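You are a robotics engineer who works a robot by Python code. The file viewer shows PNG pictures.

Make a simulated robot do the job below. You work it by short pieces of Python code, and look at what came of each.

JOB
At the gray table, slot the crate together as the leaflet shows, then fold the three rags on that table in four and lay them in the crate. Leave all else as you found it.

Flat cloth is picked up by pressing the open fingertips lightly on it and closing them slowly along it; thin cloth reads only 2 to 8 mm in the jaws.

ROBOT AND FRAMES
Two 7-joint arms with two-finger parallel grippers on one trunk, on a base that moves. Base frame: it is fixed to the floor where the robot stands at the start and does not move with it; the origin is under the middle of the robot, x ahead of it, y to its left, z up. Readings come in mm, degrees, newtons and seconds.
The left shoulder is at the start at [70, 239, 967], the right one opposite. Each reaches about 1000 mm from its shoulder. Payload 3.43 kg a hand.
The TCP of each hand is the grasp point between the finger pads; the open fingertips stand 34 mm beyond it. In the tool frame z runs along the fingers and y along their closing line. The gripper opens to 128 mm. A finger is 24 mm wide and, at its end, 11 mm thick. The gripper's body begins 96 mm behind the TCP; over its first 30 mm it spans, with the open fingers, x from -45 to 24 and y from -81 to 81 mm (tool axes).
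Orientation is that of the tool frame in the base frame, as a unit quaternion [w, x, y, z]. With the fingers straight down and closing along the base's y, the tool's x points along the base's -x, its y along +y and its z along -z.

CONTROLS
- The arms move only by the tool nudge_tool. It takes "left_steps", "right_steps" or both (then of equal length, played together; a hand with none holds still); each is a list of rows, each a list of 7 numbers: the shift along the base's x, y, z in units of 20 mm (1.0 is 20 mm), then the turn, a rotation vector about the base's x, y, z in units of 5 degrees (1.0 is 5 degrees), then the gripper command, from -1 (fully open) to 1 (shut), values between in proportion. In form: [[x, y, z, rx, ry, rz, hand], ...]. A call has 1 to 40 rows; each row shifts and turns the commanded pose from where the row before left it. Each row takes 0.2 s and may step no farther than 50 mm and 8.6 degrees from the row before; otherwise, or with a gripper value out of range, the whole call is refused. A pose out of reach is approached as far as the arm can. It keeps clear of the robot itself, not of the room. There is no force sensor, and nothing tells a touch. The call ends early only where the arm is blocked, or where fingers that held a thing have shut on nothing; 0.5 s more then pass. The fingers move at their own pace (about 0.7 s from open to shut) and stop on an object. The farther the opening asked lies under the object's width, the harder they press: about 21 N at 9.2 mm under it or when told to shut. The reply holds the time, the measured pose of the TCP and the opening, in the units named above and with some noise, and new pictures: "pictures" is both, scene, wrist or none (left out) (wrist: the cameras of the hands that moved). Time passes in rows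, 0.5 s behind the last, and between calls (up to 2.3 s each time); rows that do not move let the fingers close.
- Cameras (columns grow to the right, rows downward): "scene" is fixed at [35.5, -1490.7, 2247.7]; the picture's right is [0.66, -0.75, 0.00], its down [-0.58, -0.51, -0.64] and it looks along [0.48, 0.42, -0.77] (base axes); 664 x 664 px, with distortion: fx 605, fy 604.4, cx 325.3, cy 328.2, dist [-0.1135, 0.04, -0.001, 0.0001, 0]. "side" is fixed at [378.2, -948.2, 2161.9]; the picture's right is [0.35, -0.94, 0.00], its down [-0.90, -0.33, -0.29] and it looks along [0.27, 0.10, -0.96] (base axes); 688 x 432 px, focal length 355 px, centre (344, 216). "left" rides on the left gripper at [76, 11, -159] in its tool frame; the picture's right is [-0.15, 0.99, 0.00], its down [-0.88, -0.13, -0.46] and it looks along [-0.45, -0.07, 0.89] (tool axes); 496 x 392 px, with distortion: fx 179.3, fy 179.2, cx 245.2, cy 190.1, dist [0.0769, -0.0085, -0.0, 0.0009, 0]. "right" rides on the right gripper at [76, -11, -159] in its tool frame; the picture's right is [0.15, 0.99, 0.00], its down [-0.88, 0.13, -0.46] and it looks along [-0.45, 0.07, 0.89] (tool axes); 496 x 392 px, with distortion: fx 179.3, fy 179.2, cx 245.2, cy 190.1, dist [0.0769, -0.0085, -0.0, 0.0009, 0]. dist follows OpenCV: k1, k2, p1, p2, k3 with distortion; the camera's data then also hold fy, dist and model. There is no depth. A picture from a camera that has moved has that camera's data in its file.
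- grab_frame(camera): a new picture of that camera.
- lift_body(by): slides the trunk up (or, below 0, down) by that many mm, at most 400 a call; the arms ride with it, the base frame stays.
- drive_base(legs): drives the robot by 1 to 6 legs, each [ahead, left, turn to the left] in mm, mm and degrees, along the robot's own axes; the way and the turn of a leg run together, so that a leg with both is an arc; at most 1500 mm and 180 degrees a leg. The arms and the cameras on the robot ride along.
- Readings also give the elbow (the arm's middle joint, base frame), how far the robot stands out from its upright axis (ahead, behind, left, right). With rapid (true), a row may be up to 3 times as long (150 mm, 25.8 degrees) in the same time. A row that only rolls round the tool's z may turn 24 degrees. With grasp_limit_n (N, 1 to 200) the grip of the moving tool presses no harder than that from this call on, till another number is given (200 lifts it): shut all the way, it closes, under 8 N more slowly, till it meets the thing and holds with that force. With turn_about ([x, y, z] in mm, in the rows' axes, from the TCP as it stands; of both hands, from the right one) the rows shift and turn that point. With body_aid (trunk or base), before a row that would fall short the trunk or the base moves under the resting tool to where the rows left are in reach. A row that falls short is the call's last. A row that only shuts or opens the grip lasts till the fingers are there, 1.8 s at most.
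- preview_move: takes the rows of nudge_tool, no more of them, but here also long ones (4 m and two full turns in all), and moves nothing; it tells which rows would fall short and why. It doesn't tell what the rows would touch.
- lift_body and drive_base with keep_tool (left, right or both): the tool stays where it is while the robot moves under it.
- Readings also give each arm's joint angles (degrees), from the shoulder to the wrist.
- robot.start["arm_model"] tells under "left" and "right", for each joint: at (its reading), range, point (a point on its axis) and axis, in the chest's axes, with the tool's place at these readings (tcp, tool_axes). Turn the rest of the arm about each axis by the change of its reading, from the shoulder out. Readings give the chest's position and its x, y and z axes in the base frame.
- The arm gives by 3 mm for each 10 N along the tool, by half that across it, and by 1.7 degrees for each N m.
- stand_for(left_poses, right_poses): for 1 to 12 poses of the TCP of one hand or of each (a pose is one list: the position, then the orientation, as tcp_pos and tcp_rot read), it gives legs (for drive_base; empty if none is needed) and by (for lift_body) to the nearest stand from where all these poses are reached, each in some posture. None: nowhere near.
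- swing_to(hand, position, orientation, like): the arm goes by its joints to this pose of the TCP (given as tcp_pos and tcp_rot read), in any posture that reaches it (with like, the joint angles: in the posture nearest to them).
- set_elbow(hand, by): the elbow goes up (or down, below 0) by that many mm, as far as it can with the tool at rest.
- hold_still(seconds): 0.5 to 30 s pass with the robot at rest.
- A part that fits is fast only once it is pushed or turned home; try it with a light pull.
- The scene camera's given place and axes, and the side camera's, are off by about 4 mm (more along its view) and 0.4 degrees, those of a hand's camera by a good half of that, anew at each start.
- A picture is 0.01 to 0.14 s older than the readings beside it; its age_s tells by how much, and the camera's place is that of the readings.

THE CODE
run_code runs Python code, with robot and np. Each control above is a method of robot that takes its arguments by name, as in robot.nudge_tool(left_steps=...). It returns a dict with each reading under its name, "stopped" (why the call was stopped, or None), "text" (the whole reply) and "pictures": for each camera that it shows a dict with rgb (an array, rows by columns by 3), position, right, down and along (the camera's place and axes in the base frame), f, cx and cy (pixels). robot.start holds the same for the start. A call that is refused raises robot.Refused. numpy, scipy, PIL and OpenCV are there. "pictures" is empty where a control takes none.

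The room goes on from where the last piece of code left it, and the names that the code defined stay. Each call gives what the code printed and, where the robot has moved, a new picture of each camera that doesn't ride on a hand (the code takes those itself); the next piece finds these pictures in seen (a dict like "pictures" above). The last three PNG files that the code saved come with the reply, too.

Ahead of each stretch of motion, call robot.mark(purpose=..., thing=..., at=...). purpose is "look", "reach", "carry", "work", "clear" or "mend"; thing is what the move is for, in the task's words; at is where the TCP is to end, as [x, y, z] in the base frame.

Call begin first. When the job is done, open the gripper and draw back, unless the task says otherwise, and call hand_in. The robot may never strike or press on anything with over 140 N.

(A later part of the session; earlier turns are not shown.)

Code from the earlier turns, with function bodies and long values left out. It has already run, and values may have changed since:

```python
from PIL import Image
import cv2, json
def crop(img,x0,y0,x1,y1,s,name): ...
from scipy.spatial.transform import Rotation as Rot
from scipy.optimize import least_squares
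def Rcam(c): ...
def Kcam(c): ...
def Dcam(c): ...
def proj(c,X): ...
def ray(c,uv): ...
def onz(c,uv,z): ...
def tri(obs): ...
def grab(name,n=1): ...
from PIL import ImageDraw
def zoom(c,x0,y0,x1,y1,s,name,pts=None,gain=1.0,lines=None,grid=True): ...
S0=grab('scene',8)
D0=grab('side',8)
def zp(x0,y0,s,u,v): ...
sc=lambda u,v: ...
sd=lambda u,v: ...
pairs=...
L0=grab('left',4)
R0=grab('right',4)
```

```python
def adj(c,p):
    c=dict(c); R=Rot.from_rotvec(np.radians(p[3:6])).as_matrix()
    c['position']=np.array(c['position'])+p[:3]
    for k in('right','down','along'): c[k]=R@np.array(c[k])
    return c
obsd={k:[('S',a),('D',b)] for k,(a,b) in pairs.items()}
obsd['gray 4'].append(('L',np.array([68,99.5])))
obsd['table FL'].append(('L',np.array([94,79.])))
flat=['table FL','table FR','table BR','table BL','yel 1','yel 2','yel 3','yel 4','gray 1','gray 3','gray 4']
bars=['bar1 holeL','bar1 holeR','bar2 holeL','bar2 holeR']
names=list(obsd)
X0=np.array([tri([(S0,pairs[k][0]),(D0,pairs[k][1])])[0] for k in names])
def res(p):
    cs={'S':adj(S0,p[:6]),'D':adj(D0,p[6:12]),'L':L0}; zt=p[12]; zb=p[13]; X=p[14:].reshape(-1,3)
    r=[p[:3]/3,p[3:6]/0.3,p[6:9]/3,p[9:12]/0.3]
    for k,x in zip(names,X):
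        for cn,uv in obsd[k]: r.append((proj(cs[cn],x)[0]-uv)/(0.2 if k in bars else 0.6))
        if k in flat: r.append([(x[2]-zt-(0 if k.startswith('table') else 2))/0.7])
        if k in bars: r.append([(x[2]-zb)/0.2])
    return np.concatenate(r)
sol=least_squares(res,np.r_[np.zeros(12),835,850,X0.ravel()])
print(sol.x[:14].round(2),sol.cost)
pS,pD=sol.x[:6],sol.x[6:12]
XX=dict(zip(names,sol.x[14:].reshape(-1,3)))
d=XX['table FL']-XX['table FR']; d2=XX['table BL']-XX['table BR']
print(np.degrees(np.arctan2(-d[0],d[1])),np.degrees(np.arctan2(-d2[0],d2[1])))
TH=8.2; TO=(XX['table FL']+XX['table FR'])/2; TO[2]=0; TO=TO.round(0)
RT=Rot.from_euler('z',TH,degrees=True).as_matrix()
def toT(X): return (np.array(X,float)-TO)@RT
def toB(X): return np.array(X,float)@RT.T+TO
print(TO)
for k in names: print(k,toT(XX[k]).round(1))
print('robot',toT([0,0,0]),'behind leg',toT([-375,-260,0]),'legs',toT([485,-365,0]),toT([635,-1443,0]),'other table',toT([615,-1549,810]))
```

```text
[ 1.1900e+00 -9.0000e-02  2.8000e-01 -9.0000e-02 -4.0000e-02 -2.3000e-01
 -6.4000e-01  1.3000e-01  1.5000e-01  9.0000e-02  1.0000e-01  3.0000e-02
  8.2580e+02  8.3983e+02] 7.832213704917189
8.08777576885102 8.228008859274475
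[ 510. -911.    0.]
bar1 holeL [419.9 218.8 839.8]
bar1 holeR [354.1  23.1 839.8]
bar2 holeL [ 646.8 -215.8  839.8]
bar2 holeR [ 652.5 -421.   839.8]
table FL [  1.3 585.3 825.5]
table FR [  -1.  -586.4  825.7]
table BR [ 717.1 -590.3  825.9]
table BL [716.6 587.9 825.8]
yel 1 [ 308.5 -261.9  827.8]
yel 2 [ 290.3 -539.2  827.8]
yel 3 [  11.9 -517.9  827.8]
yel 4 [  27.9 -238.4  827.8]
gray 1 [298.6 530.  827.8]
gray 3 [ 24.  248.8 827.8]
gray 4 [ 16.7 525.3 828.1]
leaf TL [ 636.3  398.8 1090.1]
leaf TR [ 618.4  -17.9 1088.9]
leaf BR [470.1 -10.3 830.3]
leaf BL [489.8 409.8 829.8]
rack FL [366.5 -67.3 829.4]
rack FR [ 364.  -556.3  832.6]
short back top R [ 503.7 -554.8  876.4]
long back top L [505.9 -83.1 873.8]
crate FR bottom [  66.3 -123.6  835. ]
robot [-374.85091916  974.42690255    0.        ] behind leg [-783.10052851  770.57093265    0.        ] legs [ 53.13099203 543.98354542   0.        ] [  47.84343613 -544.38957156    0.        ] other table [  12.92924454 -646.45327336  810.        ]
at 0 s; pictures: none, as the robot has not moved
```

```python
def fixS(c): return adj(c,pS)
def fixD(c): return adj(c,pD)
def ortho(c,z,u0,u1,v0,v1,s,name=None,gain=1.3,pts=None,lines=None,st=50):
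    # picture: up = +u, left = +v
    W=int((v1-v0)*s); H=int((u1-u0)*s)
    vv,uu=np.meshgrid(v1-(np.arange(W)+.5)/s,u1-(np.arange(H)+.5)/s)
    X=toB(np.stack([uu.ravel(),vv.ravel(),np.full(uu.size,z)],1))
    p=proj(c,X).astype(np.float32)
    dep=(X-np.array(c['position']))@np.array(c['along'])
    rr=np.linalg.norm(X-np.array(c['position']),axis=1)
    p[dep<0.45*rr]=-10
    im=cv2.remap(c['rgb'],p[:,0].reshape(H,W),p[:,1].reshape(H,W),cv2.INTER_CUBIC)
    if name is None: return im
    im=Image.fromarray(np.clip(im*float(gain),0,255).astype(np.uint8)); d=ImageDraw.Draw(im)
    T=lambda u,v:((v1-v)*s,(u1-u)*s)
    for v in range(int(np.ceil(v0/st))*st,int(v1),st):
        x=T(0,v)[0]; d.line([x,0,x,8],fill=(0,255,255)); d.text((x-8,9),str(v),fill=(0,255,255))
    for u in range(int(np.ceil(u0/st))*st,int(u1),st):
        y=T(u,0)[1]; d.line([0,y,8,y],fill=(0,255,255)); d.text((10,y-5),str(u),fill=(0,255,255))
    for q in (pts if pts is not None else []):
        x,y=T(q[0],q[1]); d.line([x-4,y,x+4,y],fill=(255,0,255)); d.line([x,y-4,x,y+4],fill=(255,0,255))
    for l in (lines if lines is not None else []): d.line([T(q[0],q[1]) for q in l],fill=(0,255,0))
    im.save(name); return im
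S1,D1=fixS(S0),fixD(D0)
ortho(S1,826,-30,750,-620,620,0.9,'a.png'); ortho(D1,826,-30,750,-620,620,0.9,'b.png')
a=lambda u,v: zp(215,315,6,u,v); b=lambda u,v: zp(285,160,8,u,v)
for n,p,q in [('FL top outer',a(64,434),b(92,768)),('FR top outer',a(700,746),b(822,868)),('BR top outer',a(960,342),b(880,358)),('BL top outer',a(358,72),b(184,264)),('FL bot',a(90,558),b(130,812)),('FR bot',a(698,868),b(794,912))]:
    X,e=tri([(S1,p),(D1,q)]); print(n,toT(X).round(1),e)
a=lambda u,v: zp(360,315,5,u,v); b=lambda u,v: zp(380,125,7,u,v)
for n,p,q in [('L4 l',a(200,96),b(104,266)),('L4 r',a(620,293),b(577,354)),('L3 l',a(165,132),b(90,316)),('L3 r',a(586,335),b(558,408)),('L2 l',a(127,168),b(74,372)),('L2 r',a(551,376),b(546,466)),('L1 r',a(543,432),b(560,530)),('S4 l',a(648,312),b(604,362)),('S4 r',a(963,465),b(945,429)),('S3 l',a(621,357),b(601,420)),('S3 r',a(942,513),b(943,487)),('S2 l',a(596,402),b(590,480)),('S2 r',a(917,560),b(937,546)),('S1 l',a(570,450),b(584,538)),('S1 r',a(893,611),b(933,610))]:
    X,e=tri([(S1,p),(D1,q)]); print(n,toT(X).round(1),e)
```

```text
FL top outer [ 48.9 195.9 930.7] [array([-0.29,  0.07]), array([ 0.2 , -0.15])]
FR top outer [  70.4 -122.7  936.3] [array([ 0.39, -0.15]), array([-0.22,  0.18])]
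BR top outer [ 306.  -108.2  932.3] [array([ 0.23, -0.11]), array([-0.13,  0.11])]
BL top outer [288.7 213.2 924.7] [array([-0.6 ,  0.21]), array([ 0.39, -0.32])]
FL bot [ 44.7 190.2 840.2] [array([ 0.32, -0.08]), array([-0.18,  0.13])]
FR bot [  66.1 -123.4  834.9] [array([-0.3 ,  0.11]), array([ 0.18, -0.16])]
L4 l [500.5 -83.1 873.5] [array([-0.19,  0.11]), array([ 0.12, -0.12])]
L4 r [ 500.1 -349.9  879. ] [array([-0.24,  0.14]), array([ 0.15, -0.15])]
L3 l [466.9 -79.7 873.9] [array([ 0.26, -0.14]), array([-0.16,  0.15])]
L3 r [ 468.3 -344.9  872.8] [array([-0.19,  0.1 ]), array([ 0.11, -0.12])]
L2 l [428.6 -76.2 879.3] [array([ 0.45, -0.24]), array([-0.27,  0.25])]
L2 r [ 429.7 -340.8  877.9] [array([ 0.02, -0.02]), array([-0.02,  0.  ])]
L1 r [ 393.8 -352.5  878.6] [array([ 0.05, -0.04]), array([-0.04,  0.02])]
S4 l [ 502.6 -367.5  870.9] [array([-0.31,  0.18]), array([ 0.19, -0.19])]
S4 r [ 498.7 -554.6  876.7] [array([-0.16,  0.08]), array([ 0.09, -0.1 ])]
S3 l [ 464.4 -368.   875.1] [array([ 0.04, -0.04]), array([-0.03,  0.02])]
S3 r [ 463.5 -555.5  877.4] [array([-0.05,  0.01]), array([ 0.02, -0.03])]
S2 l [ 430.  -367.6  872.7] [array([-0.37,  0.21]), array([ 0.22, -0.22])]
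S2 r [ 427.7 -554.3  878.7] [array([-0.03,  0.  ]), array([ 0.01, -0.02])]
S1 l [ 395.9 -368.5  870.7] [array([-0.2,  0.1]), array([ 0.12, -0.12])]
S1 r [ 389.8 -554.2  881. ] [array([-0.13,  0.06]), array([ 0.07, -0.08])]
at 0 s; pictures: a.png, b.png
```

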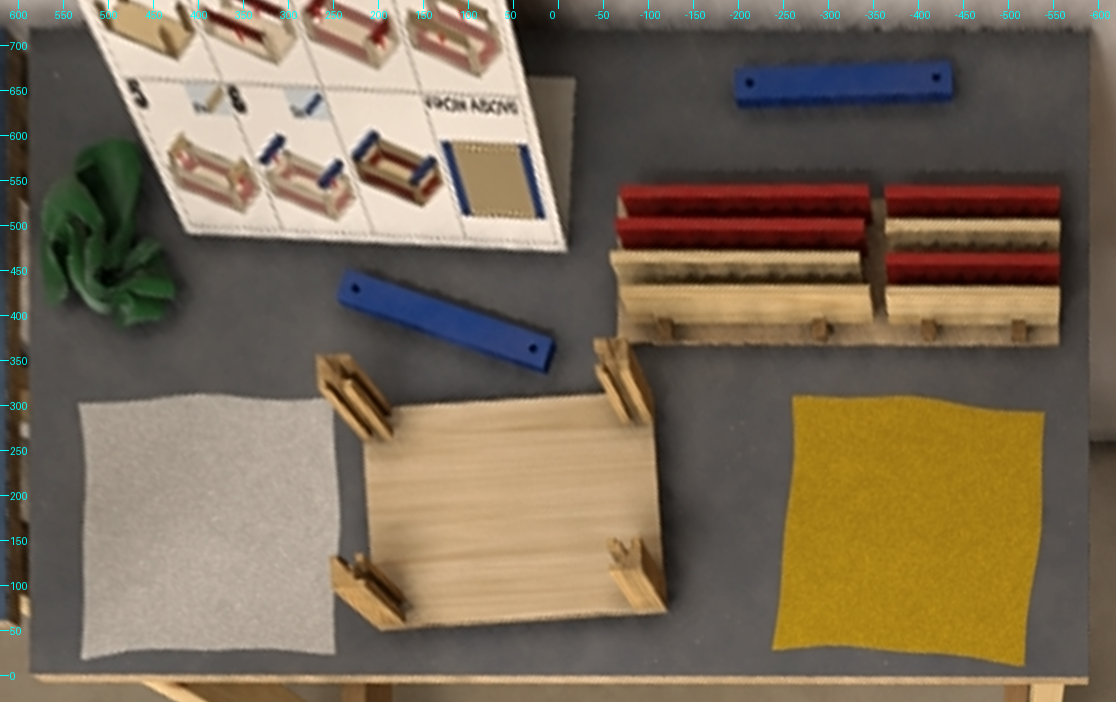

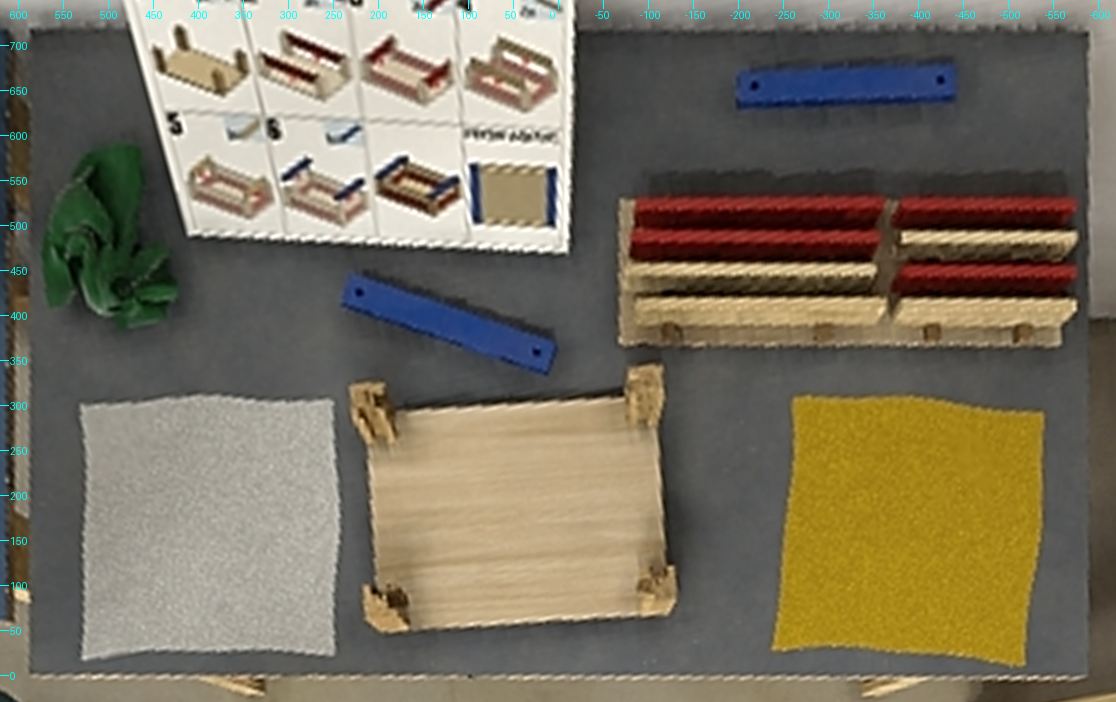

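```python
AM=robot.start['arm_model']
def fk(side,q):
    m=AM[side]; R=np.eye(3); t=np.zeros(3); pts=[]
    for i in range(7):
        a=np.array(m['axis'][i]); a=a/np.linalg.norm(a); p=np.array(m['point'][i])
        pts.append(R@p+t)
        Ri=Rot.from_rotvec(a*np.radians(q[i]-m['at'][i])).as_matrix()
        t=R@(p-Ri@p)+t; R=R@Ri
    return R@np.array(m['tcp'])+t, R@np.array(m['tool_axes']).T, np.array(pts)
for side in('left','right'):
    print(side,fk(side,np.zeros(7))[0].round(),fk(side,np.zeros(7))[2].round())
for uv in [(0,281),(30,282),(60,287),(85,296),(100,303)]:
    D=ray(D1,uv)[0]; p=D1['position']; print(uv,(p+D*((0-p[1])/D[1])).round(), (p+D*((-100-p[1])/D[1])).round())
def quat(R): 
    q=Rot.from_matrix(R).as_quat(); return [float(q[3]),float(q[0]),float(q[1]),float(q[2])]
def Rq(q): return Rot.from_quat([q[1],q[2],q[3],q[0]]).as_matrix()
RD=np.diag([-1.,1,-1])
def Rz(a): return Rot.from_euler('z',a,degrees=True).as_matrix()
def Rdown(yaw): return RT@Rz(yaw)@RD    # yaw in the table frame; 0: camera toward the robot, closing along v
def pose(p,yaw): return [float(x) for x in toB(p)]+quat(Rdown(yaw))
for yaw in (90,-90):
    r=robot.stand_for(right_poses=[pose([650,-318,860],yaw),pose([501,-460,880],yaw),pose([501,-215,880],yaw),pose([75,50,880],yaw),pose([280,40,880],yaw)])
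    print(r['text'])
```

```text
left [   70.   240. -1001.] [[  67.  165.    0.]
 [  67.  241.    0.]
 [  67.  241. -128.]
 [ 101.  241. -428.]
 [  69.  240. -536.]
 [  70.  240. -765.]
 [  70.  240. -820.]]
right [   70.  -239. -1000.] [[  67. -161.    1.]
 [  67. -237.    1.]
 [  67. -238. -127.]
 [ 101. -238. -427.]
 [  69. -238. -535.]
 [  69. -239. -764.]
 [  70. -239. -819.]]
(0, 281) [ 146.    0. 1155.] [ 171. -100. 1261.]
(30, 282) [ 154.    0. 1061.] [ 178. -100. 1177.]
(60, 287) [150.   0. 938.] [ 174. -100. 1067.]
(85, 296) [129.   0. 800.] [ 155. -100.  944.]
(100, 303) [107.   0. 697.] [ 136. -100.  852.]
legs: [[525.0, -825.0, 0.0], [0.0, 0.0, 15.0]]
by: 400.0
legs: [[525.0, -825.0, 0.0], [0.0, 0.0, 15.0]]
by: 400.0
at 0 s; pictures: scene, side
```

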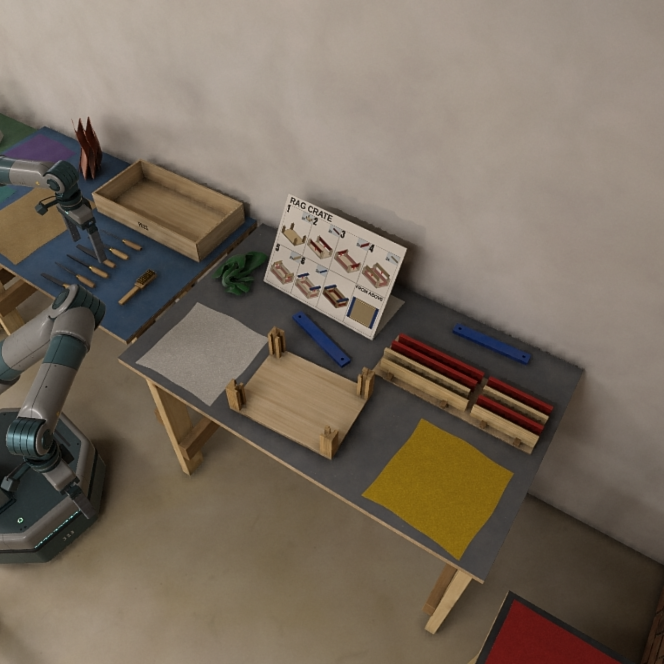

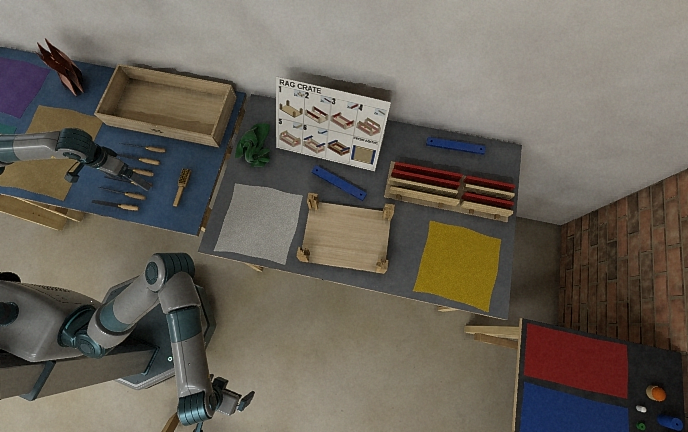

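```python
last=robot.start
def show(r):
    global last
    last=r
    for s in('left','right'):
        R=Rq(r[s+'_tcp_rot']); Rt=RT.T@R
        yaw=np.degrees(np.arctan2(-Rt[1,0],-Rt[0,0])); tilt=np.degrees(np.arccos(-Rt[2,2]))
        print(s,'T',toT(r[s+'_tcp_pos']).round(1),'yaw %.2f tilt %.2f'%(yaw,tilt),'w',r[s+'_gripper_width'],'q',np.round(r[s+'_joint angles']).astype(int).tolist(),'elb',toT(r[s+'_elbow']).round())
    x,y,h=r['robot x, y, heading']
    print('robot',toT([x,y,0]).round()[:2],round(h-TH,1),'chest z',r['chest position'][2],'t',r['clock'],'stopped:',r['stopped'])
def leg_to(u,v,h):
    x,y,h0=last['robot x, y, heading']; th=np.radians(TH+h-h0)
    d=(Rz(-h0)@(toB([u,v,0])-np.array([x,y,0])))[:2]
    if abs(th)>1e-4:
        V=np.array([[np.sin(th),-(1-np.cos(th))],[1-np.cos(th),np.sin(th)]])/th; d=np.linalg.solve(V,d)
    return [float(d[0]),float(d[1]),float(np.degrees(th))]
leg=leg_to(-265,-90,0); print(leg)
robot.mark(purpose='reach',thing='crate parts on the gray table',at=[float(x) for x in toB([465,-213,1000])])
r=robot.lift_body(by=250); show(r)
r=robot.drive_base(legs=[leg]); show(r); print(r['text'])
L1=grab('left',4); zoom(L1,0,0,496,392,2,'a.png',gain=1.2)
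```

```text
[189.12121301315224, -1055.5652346455583, 8.5]
left T [ 169.9  804.5 1290.7] yaw -8.20 tilt 0.16 w 128.0 q [125, 1, -95, 70, -55, 98, -110] elb [  72. 1126. 1463.]
right T [-392.9  278.7 1237.8] yaw -8.20 tilt 0.16 w 128.0 q [130, 29, 58, 106, 55, 89, 36] elb [-109.  460. 1463.]
robot [-375.  976.] -8.5 chest z 1216.5 t 3.5 stopped: None
left T [ 302.8 -178.5 1291.6] yaw 0.52 tilt 0.16 w 128.0 q [126, 1, -95, 70, -55, 98, -110] elb [ 158.  127. 1464.]
right T [-174.6 -782.4 1238. ] yaw 0.52 tilt 0.32 w 128.0 q [130, 29, 58, 106, 54, 89, 36] elb [  78. -559. 1463.]
robot [-260.  -88.] 0.4 chest z 1216.4 t 9.3 stopped: None
clock: 9.3
left_tcp_pos: [835.2, -1044.5, 1291.6]
left_tcp_rot: [-0.001, -0.076, 0.997, 0.001]
left_gripper_width: 128.0
left_joint angles: [125.5, 1.0, -94.9, 70.0, -55.2, 98.1, -109.9]
left_elbow: [648.0, -763.0, 1464.0]
right_tcp_pos: [448.8, -1710.3, 1238.0]
right_tcp_rot: [-0.002, -0.076, 0.997, 0.002]
right_gripper_width: 128.0
right_joint angles: [130.1, 28.8, 57.8, 105.9, 54.4, 89.1, 35.5]
right_elbow: [667.0, -1453.0, 1463.0]
trunk travel left (down, up): [-697.0, 243.0]
robot x, y, heading: [264.8, -1035.6, 8.6]
stands out: [610.0, 300.0, 300.0, 770.0]
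chest position: [269.1, -1041.9, 1216.4]
chest axes: [[0.9886, 0.1505, -0.0036], [-0.1504, 0.9886, 0.0037], [0.0041, -0.0031, 1.0]]
at 9 s; pictures: scene, side, a.png
```

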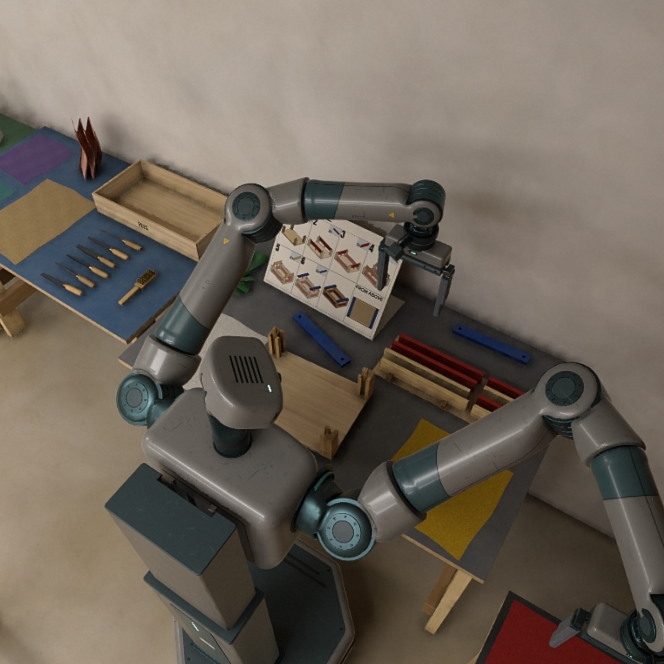

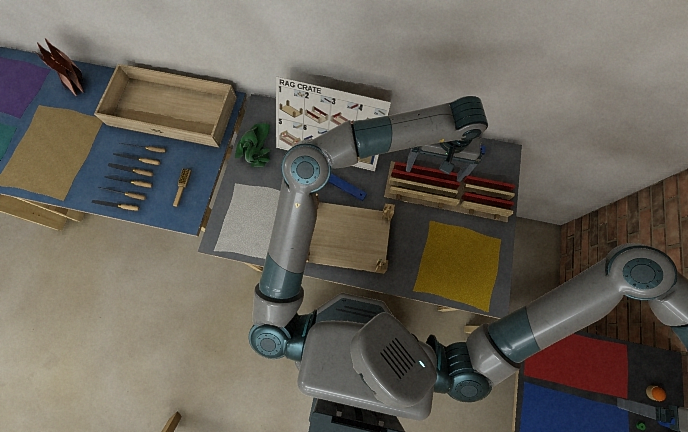

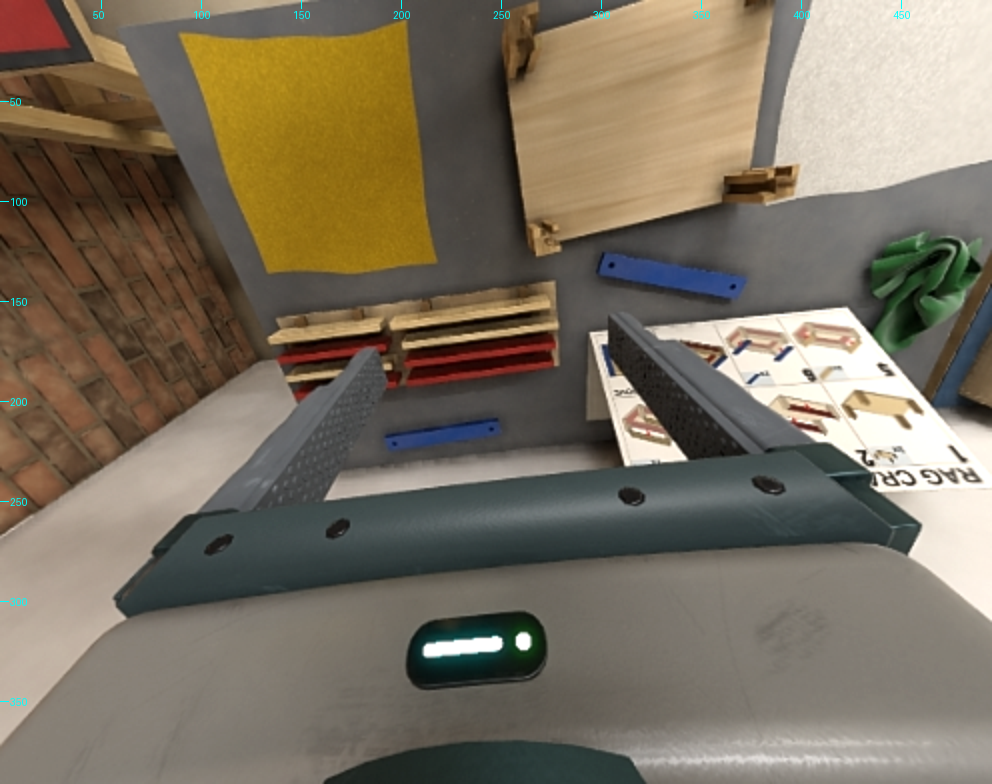

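```python
from scipy.spatial.transform import Slerp
CMD={}
def sync(s,r=None):
    r=r or last
    g=CMD[s]['g'] if s in CMD else 128.
    CMD[s]={'p':toT(r[s+'_tcp_pos']),'R':Rq(r[s+'_tcp_rot']),'g':g}
sync('left'); sync('right')
def gcmd(w): return float(np.clip(1-2*w/128.,-1,1))
def W(p,yaw=None,g=None,R=None,sp=40,blend=30):
    if R is None and yaw is not None: R=Rdown(yaw)
    return {'p':np.array(p,float),'R':R,'g':g,'sp':sp,'blend':blend}
def dense(s,wps,rsp=7.5):
    P=[CMD[s]['p']];Rs=[CMD[s]['R']];G=[CMD[s]['g']];SP=[];BL=[0]
    for w in wps:
        P.append(w['p']);Rs.append(w['R'] if w['R'] is not None else Rs[-1]);G.append(w['g'] if w['g'] is not None else G[-1]);SP.append(w['sp']);BL.append(w['blend'])
    n=len(wps); N=60; ts=[];ps=[];qs=[];gs=[];sps=[]
    sl=Slerp(np.arange(n+1),Rot.from_matrix(np.array(Rs)))
    Ls=[np.linalg.norm(P[i+1]-P[i]) for i in range(n)]
    tt=np.linspace(0,n,n*N+1); pp=np.array([np.interp(tt,np.arange(n+1),np.array(P)[:,k]) for k in range(3)]).T
    for i in range(1,n):
        if BL[i]>0 and Ls[i-1]>1 and Ls[i]>1:
            a=min(BL[i]/Ls[i-1],0.5); b=min(BL[i]/Ls[i],0.5)
            A=P[i]+(P[i-1]-P[i])*a; B=P[i]+(P[i+1]-P[i])*b
            m=(tt>=i-a)&(tt<=i+b); x=np.where(tt[m]<i,0.5*(tt[m]-(i-a))/a,0.5+0.5*(tt[m]-i)/b)[:,None]
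            pp[m]=(1-x)**2*A+2*x*(1-x)*P[i]+x*x*B
    rr=sl(tt); gg=np.interp(tt,np.arange(n+1),G)
    sp=np.array(SP)[np.minimum((tt[:-1]+1e-9).astype(int),n-1)]
    dl=np.linalg.norm(np.diff(pp,axis=0),axis=1); da=np.degrees((rr[1:]*rr[:-1].inv()).magnitude())
    dt=np.maximum(np.maximum(dl/sp,da/rsp),1e-6)
    return tt,pp,sl,gg,np.r_[0,np.cumsum(dt)]
def sample(d,n,ease=True):
    tt,pp,sl,gg,T=d
    w=np.ones(n)
    if ease and n>=4: w[0]=0.55; w[-1]=0.45
    x=np.cumsum(w)/w.sum()*T[-1]; t=np.clip(np.interp(x,T,tt),0,tt[-1]); t[-1]=tt[-1]
    return np.array([np.interp(t,tt,pp[:,k]) for k in range(3)]).T, sl(t).as_matrix(), np.interp(t,tt,gg)
def torows(s,p,R,g):
    rows=[];p0=CMD[s]['p'];R0_=CMD[s]['R']
    for a,b,c in zip(p,R,g):
        rows.append([float(x) for x in np.r_[RT@(a-p0)/20,np.degrees(Rot.from_matrix(b@R0_.T).as_rotvec())/5,gcmd(c)]]); p0=a;R0_=b
    return rows
def move(left=None,right=None,n=None,preview=False,quiet=False,**kw):
    ds={s:dense(s,w) for s,w in(('left',left),('right',right)) if w}
    if n is None:
        T=max(d[4][-1] for d in ds.values()); n=max(1,int(np.ceil(T-1e-3))); n+=1 if n>=3 else 0
    sm={s:sample(d,n) for s,d in ds.items()}
    if preview:
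        r=robot.preview_move(**{s+'_steps':torows(s,*sm[s]) for s in sm}); print(n,'rows:',r['text']); return r
    for i in range(0,n,40):
        r=robot.nudge_tool(**{s+'_steps':torows(s,*[x[i:i+40] for x in sm[s]]) for s in sm},**kw)
        j=min(i+40,n)-1
        for s in sm: CMD[s]={'p':sm[s][0][j],'R':sm[s][1][j],'g':sm[s][2][j]}
        if r['stopped']: print('STOPPED',r['text']); break
    global last; last=r
    if not quiet: show(r)
    for s in sm:
        print(' err',s,(toT(r[s+'_tcp_pos'])-CMD[s]['p']).round(1),(RT.T@np.degrees(Rot.from_matrix(Rq(r[s+'_tcp_rot'])@CMD[s]['R'].T).as_rotvec())).round(2))
    return r
def grip(n=1,**kw):
    lim={k:kw.pop(k) for k in list(kw) if k=='grasp_limit_n'}
    r=robot.nudge_tool(**{s+'_steps':[[0,0,0,0,0,0,gcmd(w)]]*n for s,w in kw.items()},**lim)
    for s,w in kw.items(): CMD[s]['g']=w
    show(r); return r
def mark(p,t,at): robot.mark(purpose=p,thing=t,at=[float(x) for x in toB(at)])
def grabh(name,n=4):
    cs=[];rs=[]
    for i in range(n):
        r=robot.grab_frame(camera=name); cs.append(r['pictures'][name])
    c=dict(cs[-1]); c['rgb']=np.mean([x['rgb'] for x in cs],0).round().astype(np.uint8)
    for k in('position','right','down','along'): c[k]=np.mean([x[k] for x in cs],0)
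    U,_,Vt=np.linalg.svd(Rcam(c)); M=U@Vt; c['right'],c['down'],c['along']=M
    c['name']=name; c['sd']=np.std([x['position'] for x in cs],0)
    c['tcp']=np.array(last[name+'_tcp_pos']); c['Rt']=Rq(last[name+'_tcp_rot'])
    return c
L1=grabh('left')
print(L1['sd'])
move(left=[W([175,-30,1020],0),W([165,130,1010],0),W([170,430,1060],0)],right=[W([250,-560,1100],-50,60),W([501,-216,960],-90,30)],preview=True)
```

```text
[0. 0. 0.]
25 rows: right hand would fall short: row 16, 17, 18, 19, 20, 21, 22, 23, 24, 25 (row 16: the arm would meet the robot's body; short by 5.0 mm and 0.0 degrees; another posture of the arm reaches the last pose; with body_aid the robot looks for a place from which the rows are in reach)
at 9 s; pictures: scene, side
```

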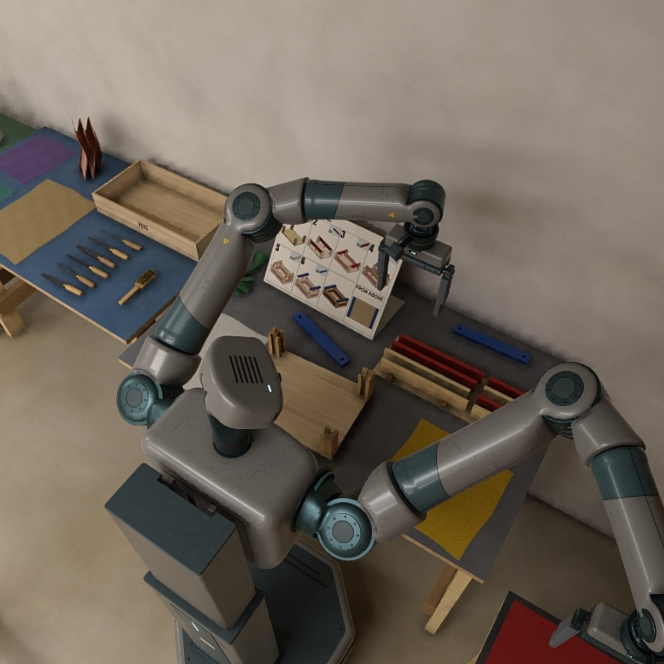

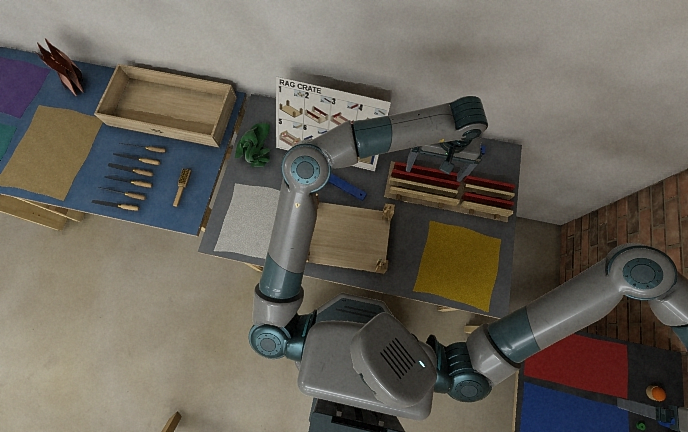

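```python
r=move(left=[W([175,-30,1020],0)],right=[W([90,-720,1170],90,90)],preview=True)
r2=robot.preview_move(right_steps=torows('right',*sample(dense('right',[W([90,-720,1170],90,90),W([350,-520,1080],180,60),W([501,-300,960],270,30)]),38))); print(r2['text'])
```

```text
13 rows: every row is in reach
right hand would fall short: row 31, 32, 33, 34, 35, 36, 37, 38 (row 31: the arm would meet the other arm; short by 12.0 mm and 4.0 degrees; another posture of the arm reaches the last pose; with body_aid the robot looks for a place from which the rows are in reach)
at 9 s; pictures: scene, side
```

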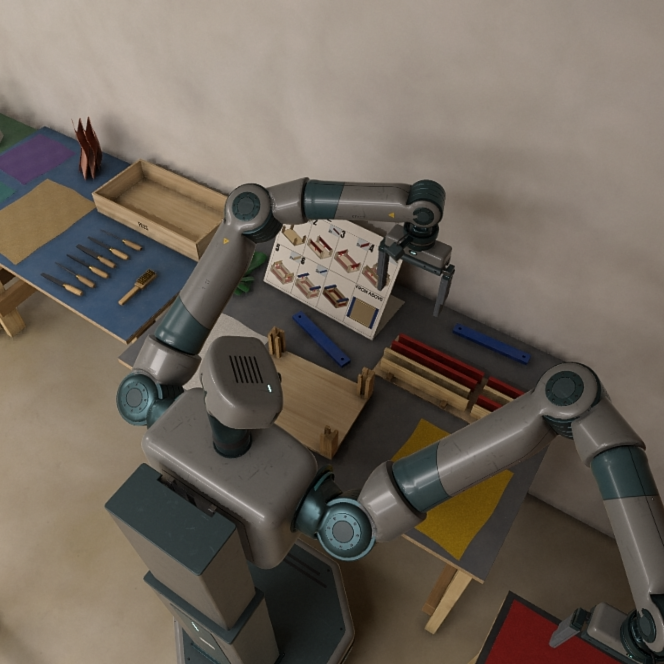

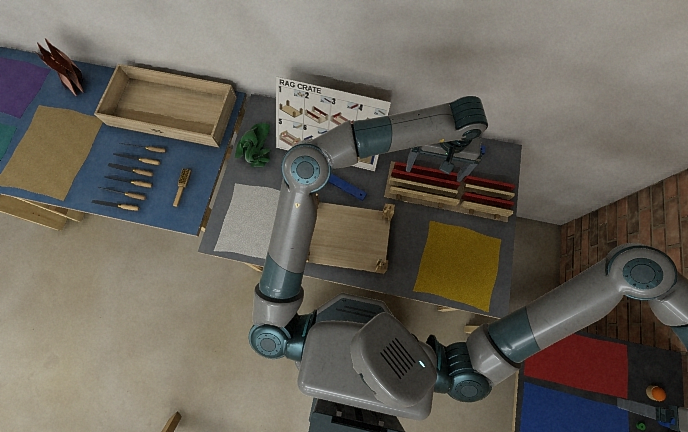

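```python
mark('reach','red long slat (left hand clears the way)',[501,-216,960])
r=move(left=[W([175,-30,1020],0)],right=[W([90,-720,1170],90,90)])
L2=grabh('left',6); zoom(L2,120,0,460,260,3,'a.png',gain=1.2)
```

```text
code10:8: RuntimeWarning: invalid value encountered in arccos
  yaw=np.degrees(np.arctan2(-Rt[1,0],-Rt[0,0])); tilt=np.degrees(np.arccos(-Rt[2,2]))
left T [ 173.9  -28.  1021.8] yaw 0.06 tilt nan w 128.0 q [113, 23, -109, 127, -78, 70, -82] elb [ 183.  293. 1367.]
right T [  88.8 -717.5 1171. ] yaw 90.07 tilt 0.23 w 91.1 q [126, 4, 90, 107, 56, 78, -17] elb [ 156. -391. 1464.]
robot [-260.  -88.] 0.4 chest z 1215.6 t 13.3 stopped: None
 err left [-1.1  2.   1.8] [0.   0.   0.06]
 err right [-1.2  2.5  1. ] [0.17 0.15 0.08]
at 13 s; pictures: scene, side, a.png
```

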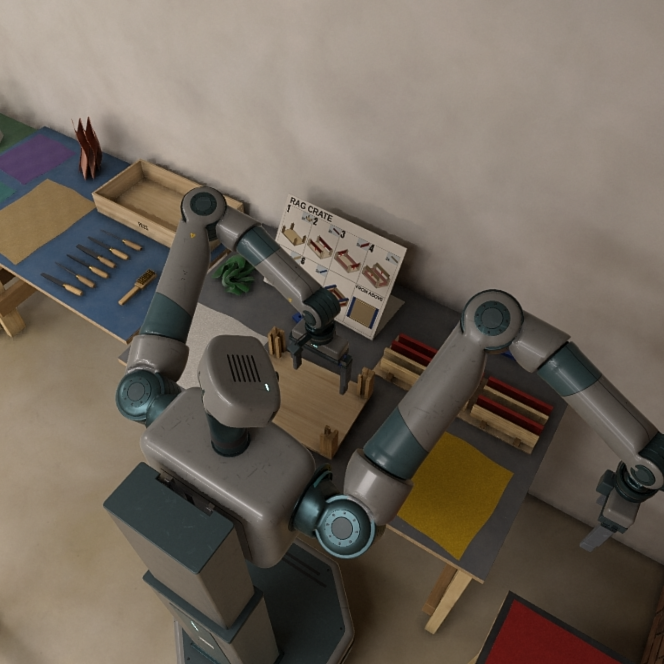

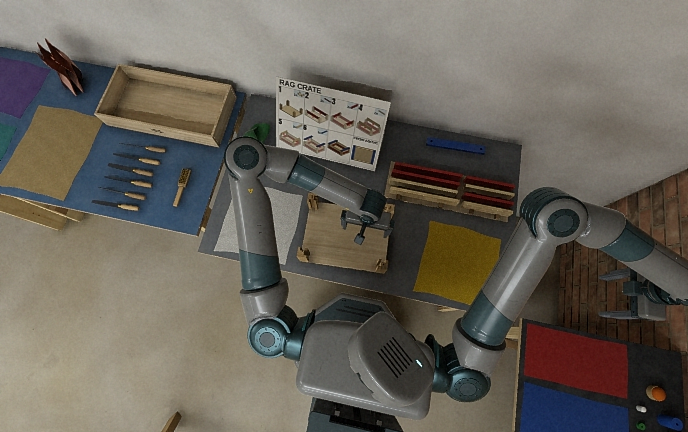

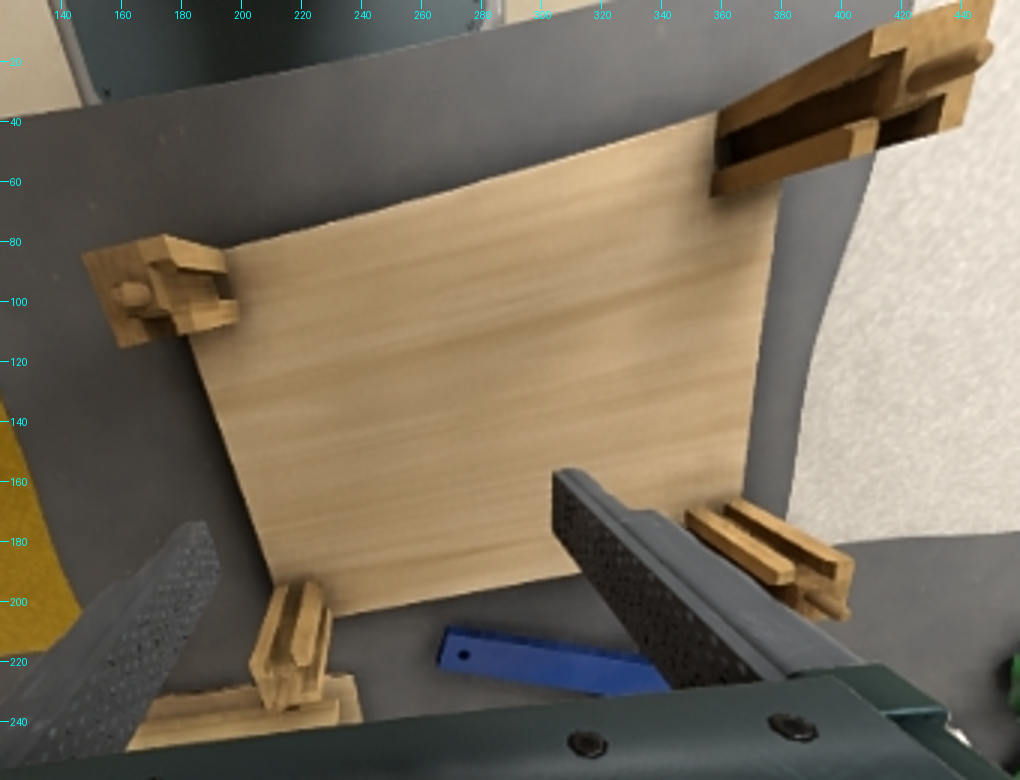

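```python
def show(r):
    global last
    last=r
    for s in('left','right'):
        R=Rq(r[s+'_tcp_rot']); Rt=RT.T@R
        yaw=np.degrees(np.arctan2(-Rt[1,0],-Rt[0,0])); tilt=np.degrees(np.arccos(min(1,-Rt[2,2])))
        print(s,'T',toT(r[s+'_tcp_pos']).round(1),'yaw %.2f tilt %.2f'%(yaw,tilt),'w',r[s+'_gripper_width'],'q',np.round(r[s+'_joint angles']).astype(int).tolist(),'elb',toT(r[s+'_elbow']).round())
    x,y,h=r['robot x, y, heading']
    print('robot',toT([x,y,0]).round()[:2],round(h-TH,1),'chest z',r['chest position'][2],'t',r['clock'],'stopped:',r['stopped'])
r=move(left=[W([165,160,1015],0)],right=[W([350,-520,1080],180,60)])
L3=grabh('left',6); R1=grabh('right',6)
zoom(L3,0,0,340,260,3,'a.png',gain=1.2); zoom(R1,0,0,496,300,2,'b.png',gain=1.2)
```

```text
left T [ 163.6  162.6 1016.6] yaw 0.06 tilt 0.00 w 128.0 q [116, 53, -115, 137, -82, 76, -101] elb [  61.  477. 1329.]
right T [ 349.  -518.3 1081.3] yaw -179.94 tilt 0.26 w 61.1 q [121, -15, 120, 93, 60, 70, -64] elb [ 179. -243. 1420.]
robot [-260.  -88.] 0.4 chest z 1216.6 t 17.3 stopped: None
 err left [-1.4  2.6  1.6] [ 0.   -0.    0.06]
 err right [-1.   1.7  1.3] [0.24 0.1  0.06]
at 17 s; pictures: scene, side, a.png, b.png
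```

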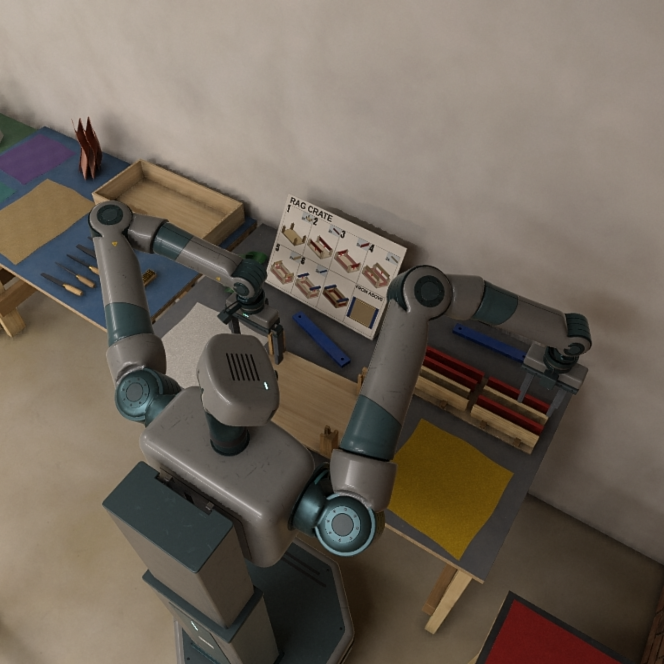

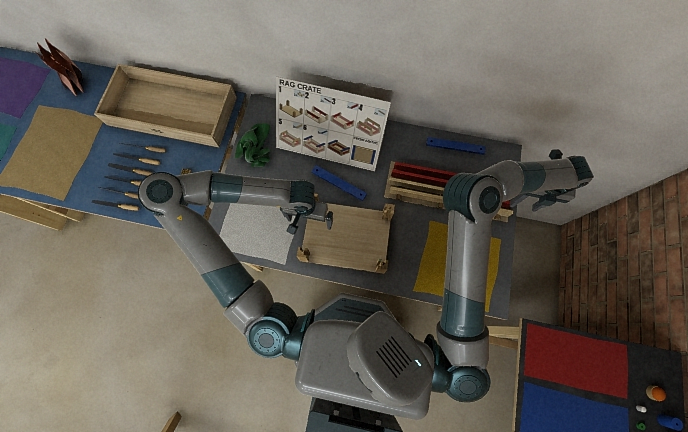

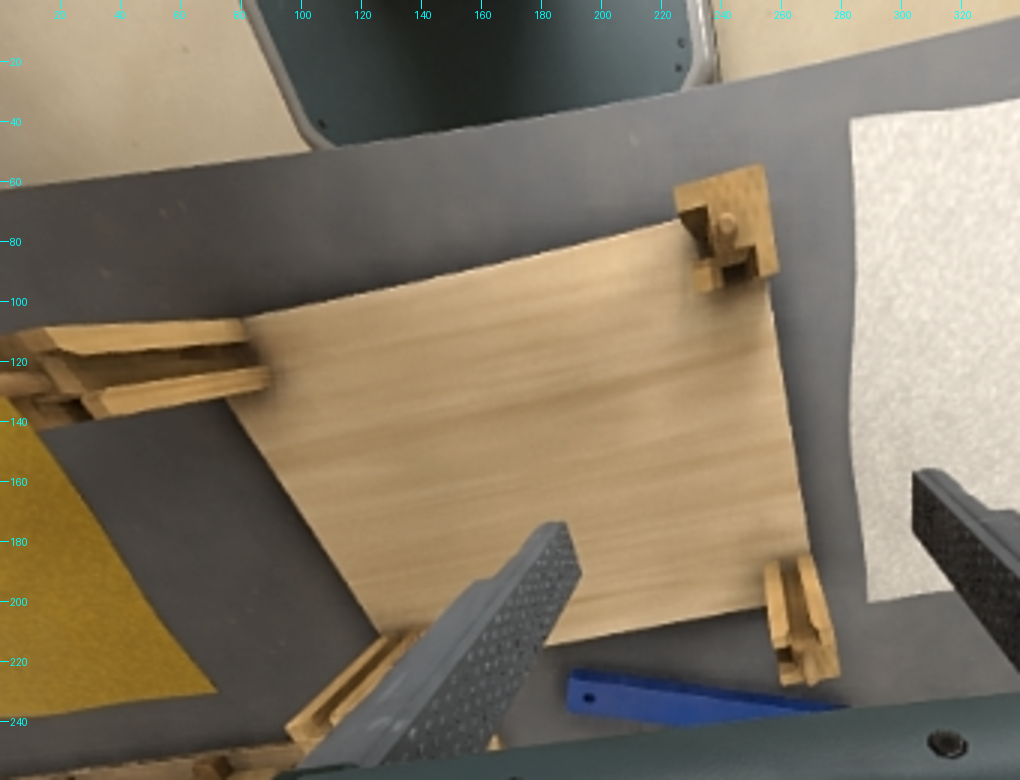

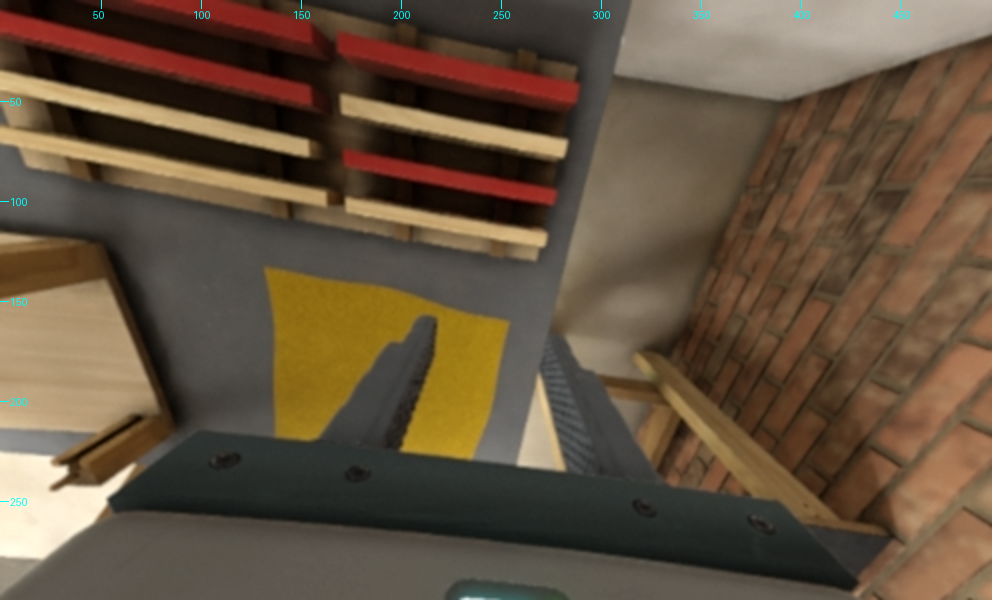

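```python
CMD['left']['p']=CMD['left']['p']+np.array([-1.25,2.3,1.7]); CMD['right']['p']=CMD['right']['p']+np.array([-1.1,2.1,1.15])
CMD['right']['R']=Rot.from_rotvec(RT@np.radians([0.2,0.12,0.07])).as_matrix()@CMD['right']['R']
def Rtilt(yaw,ax,deg): return Rot.from_rotvec(RT@np.array(ax,float)*np.radians(deg)).as_matrix()@Rdown(yaw)
Rpark=Rtilt(0,[1,0,0],-28)
print(RT.T@Rpark[:,2])
mark('reach','red long slat',[501,-216,950])
wl=[W([190,400,1060],R=Rpark)]; wr=[W([501,-216,950],270,30)]
r=move(left=wl,right=wr)
L4=grabh('left',6); R2=grabh('right',6)
zoom(L4,0,0,496,300,2,'a.png',gain=1.2); zoom(R2,100,0,400,260,4,'b.png',gain=1.4)
```

```text
[-5.05689397e-18 -4.69471563e-01 -8.82947593e-01]
left T [ 183.2  351.7 1051.4] yaw -0.24 tilt 22.56 w 128.0 q [119, 85, -112, 114, -65, 84, -151] elb [-130.  573. 1240.]
right T [ 466.3 -284.7  980.2] yaw -110.79 tilt 0.26 w 36.0 q [117, -22, 147, 74, 47, 59, -95] elb [ 181. -180. 1374.]
robot [-260.  -88.] 0.4 chest z 1216.4 t 19.8 stopped: None
 err left [ -6.8 -48.3  -8.6] [ 5.44 -0.06 -0.23]
 err right [-34.7 -68.7  30.2] [ -0.25  -0.06 -20.79]
at 20 s; pictures: scene, side, a.png, b.png
```

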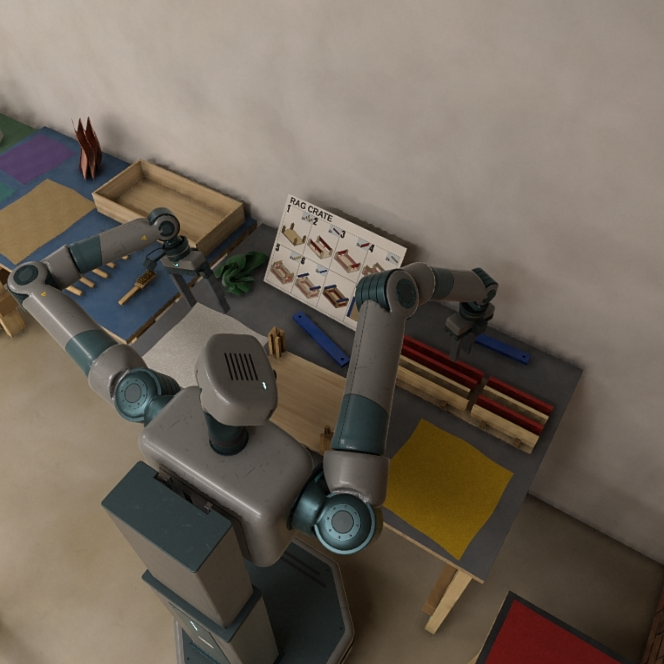

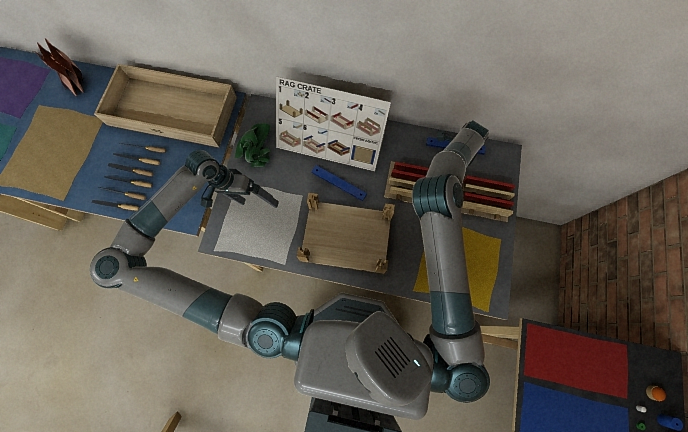

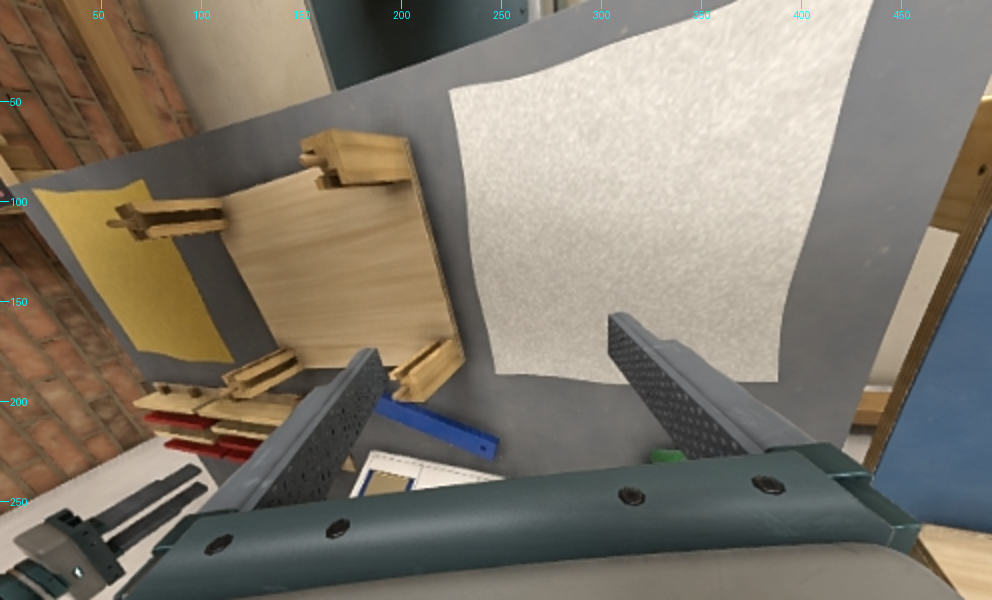

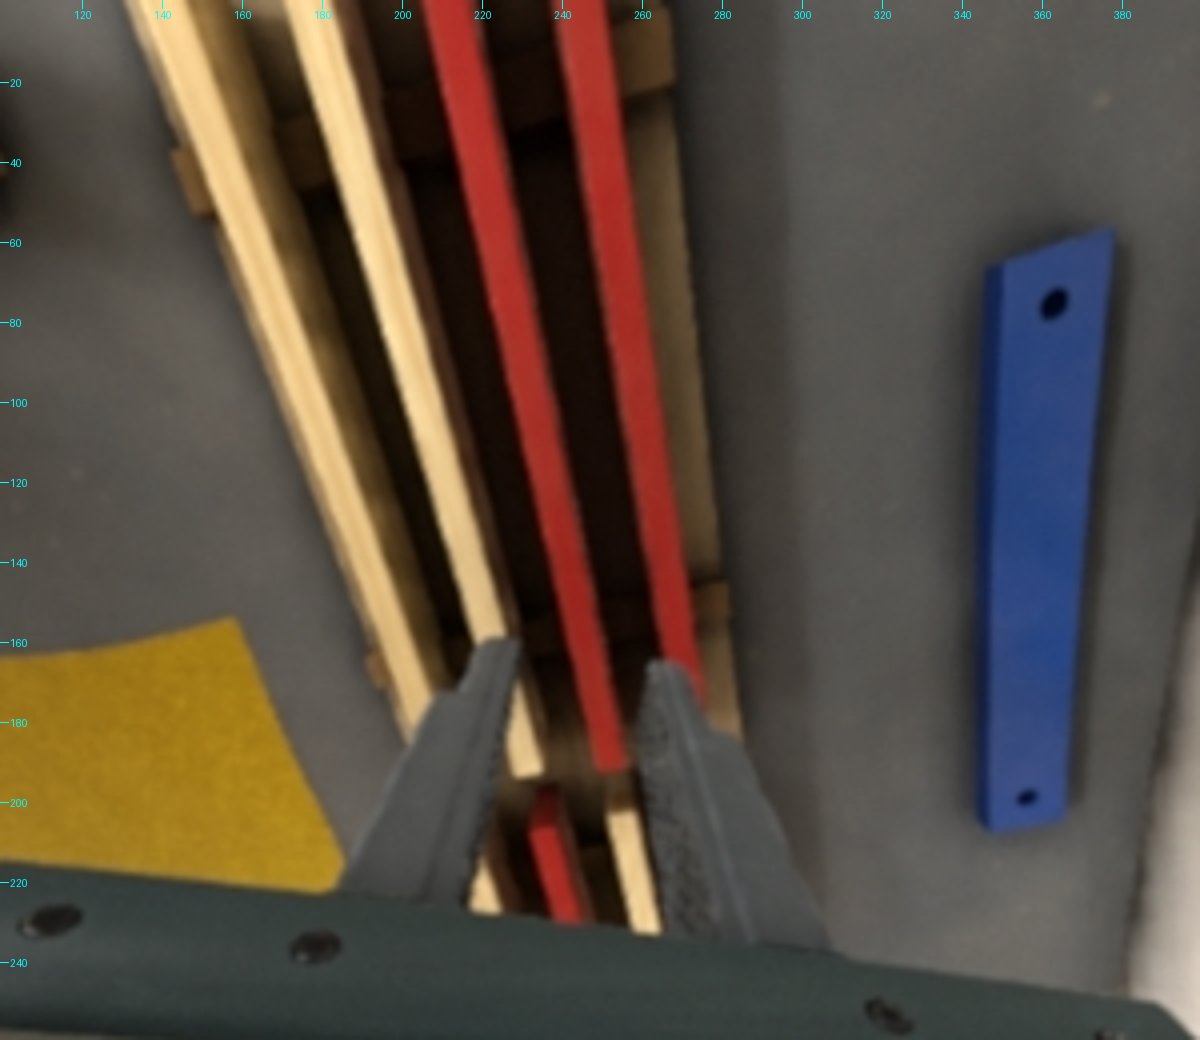

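```python
print(r['text']); print([k for k in r])
```

```text
clock: 19.8
left_tcp_pos: [641.2, -536.8, 1051.4]
left_tcp_rot: [0.014, -0.068, 0.978, -0.195]
left_gripper_width: 128.0
left_joint angles: [119.2, 84.7, -112.4, 114.5, -65.3, 83.9, -151.4]
left_elbow: [300.0, -362.0, 1240.0]
right_tcp_pos: [1012.1, -1126.3, 980.2]
right_tcp_rot: [0.002, 0.78, 0.625, -0.001]
right_gripper_width: 36.0
right_joint angles: [116.8, -22.4, 147.4, 73.9, 47.1, 58.6, -94.7]
right_elbow: [715.0, -1063.0, 1374.0]
right hand out of reach, approached as far as the arm can: row 10 (row 10: the arm would meet the robot's body; short by 9.0 mm and 2.0 degrees)
left joints allow a turn about the tool's z of: [20.0, -320.0]
right joints allow a turn about the tool's z of: [0.0, -70.0]
trunk travel left (down, up): [-697.0, 243.0]
robot x, y, heading: [264.8, -1035.3, 8.6]
stands out: [800.0, 300.0, 740.0, 320.0]
chest position: [267.9, -1034.8, 1216.4]
chest axes: [[0.9886, 0.1504, -0.0035], [-0.1504, 0.9886, -0.002], [0.0032, 0.0025, 1.0]]
['stopped', 'text', 'clock', 'left_tcp_pos', 'left_tcp_rot', 'left_gripper_width', 'left_joint angles', 'left_elbow', 'right_tcp_pos', 'right_tcp_rot', 'right_gripper_width', 'right_joint angles', 'right_elbow', 'right hand out of reach, approached as far as the arm can', "left joints allow a turn about the tool's z of", "right joints allow a turn about the tool's z of", 'trunk travel left (down, up)', 'robot x, y, heading', 'stands out', 'chest position', 'chest axes', 'pictures']
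at 20 s; pictures: none, as the robot has not moved
```

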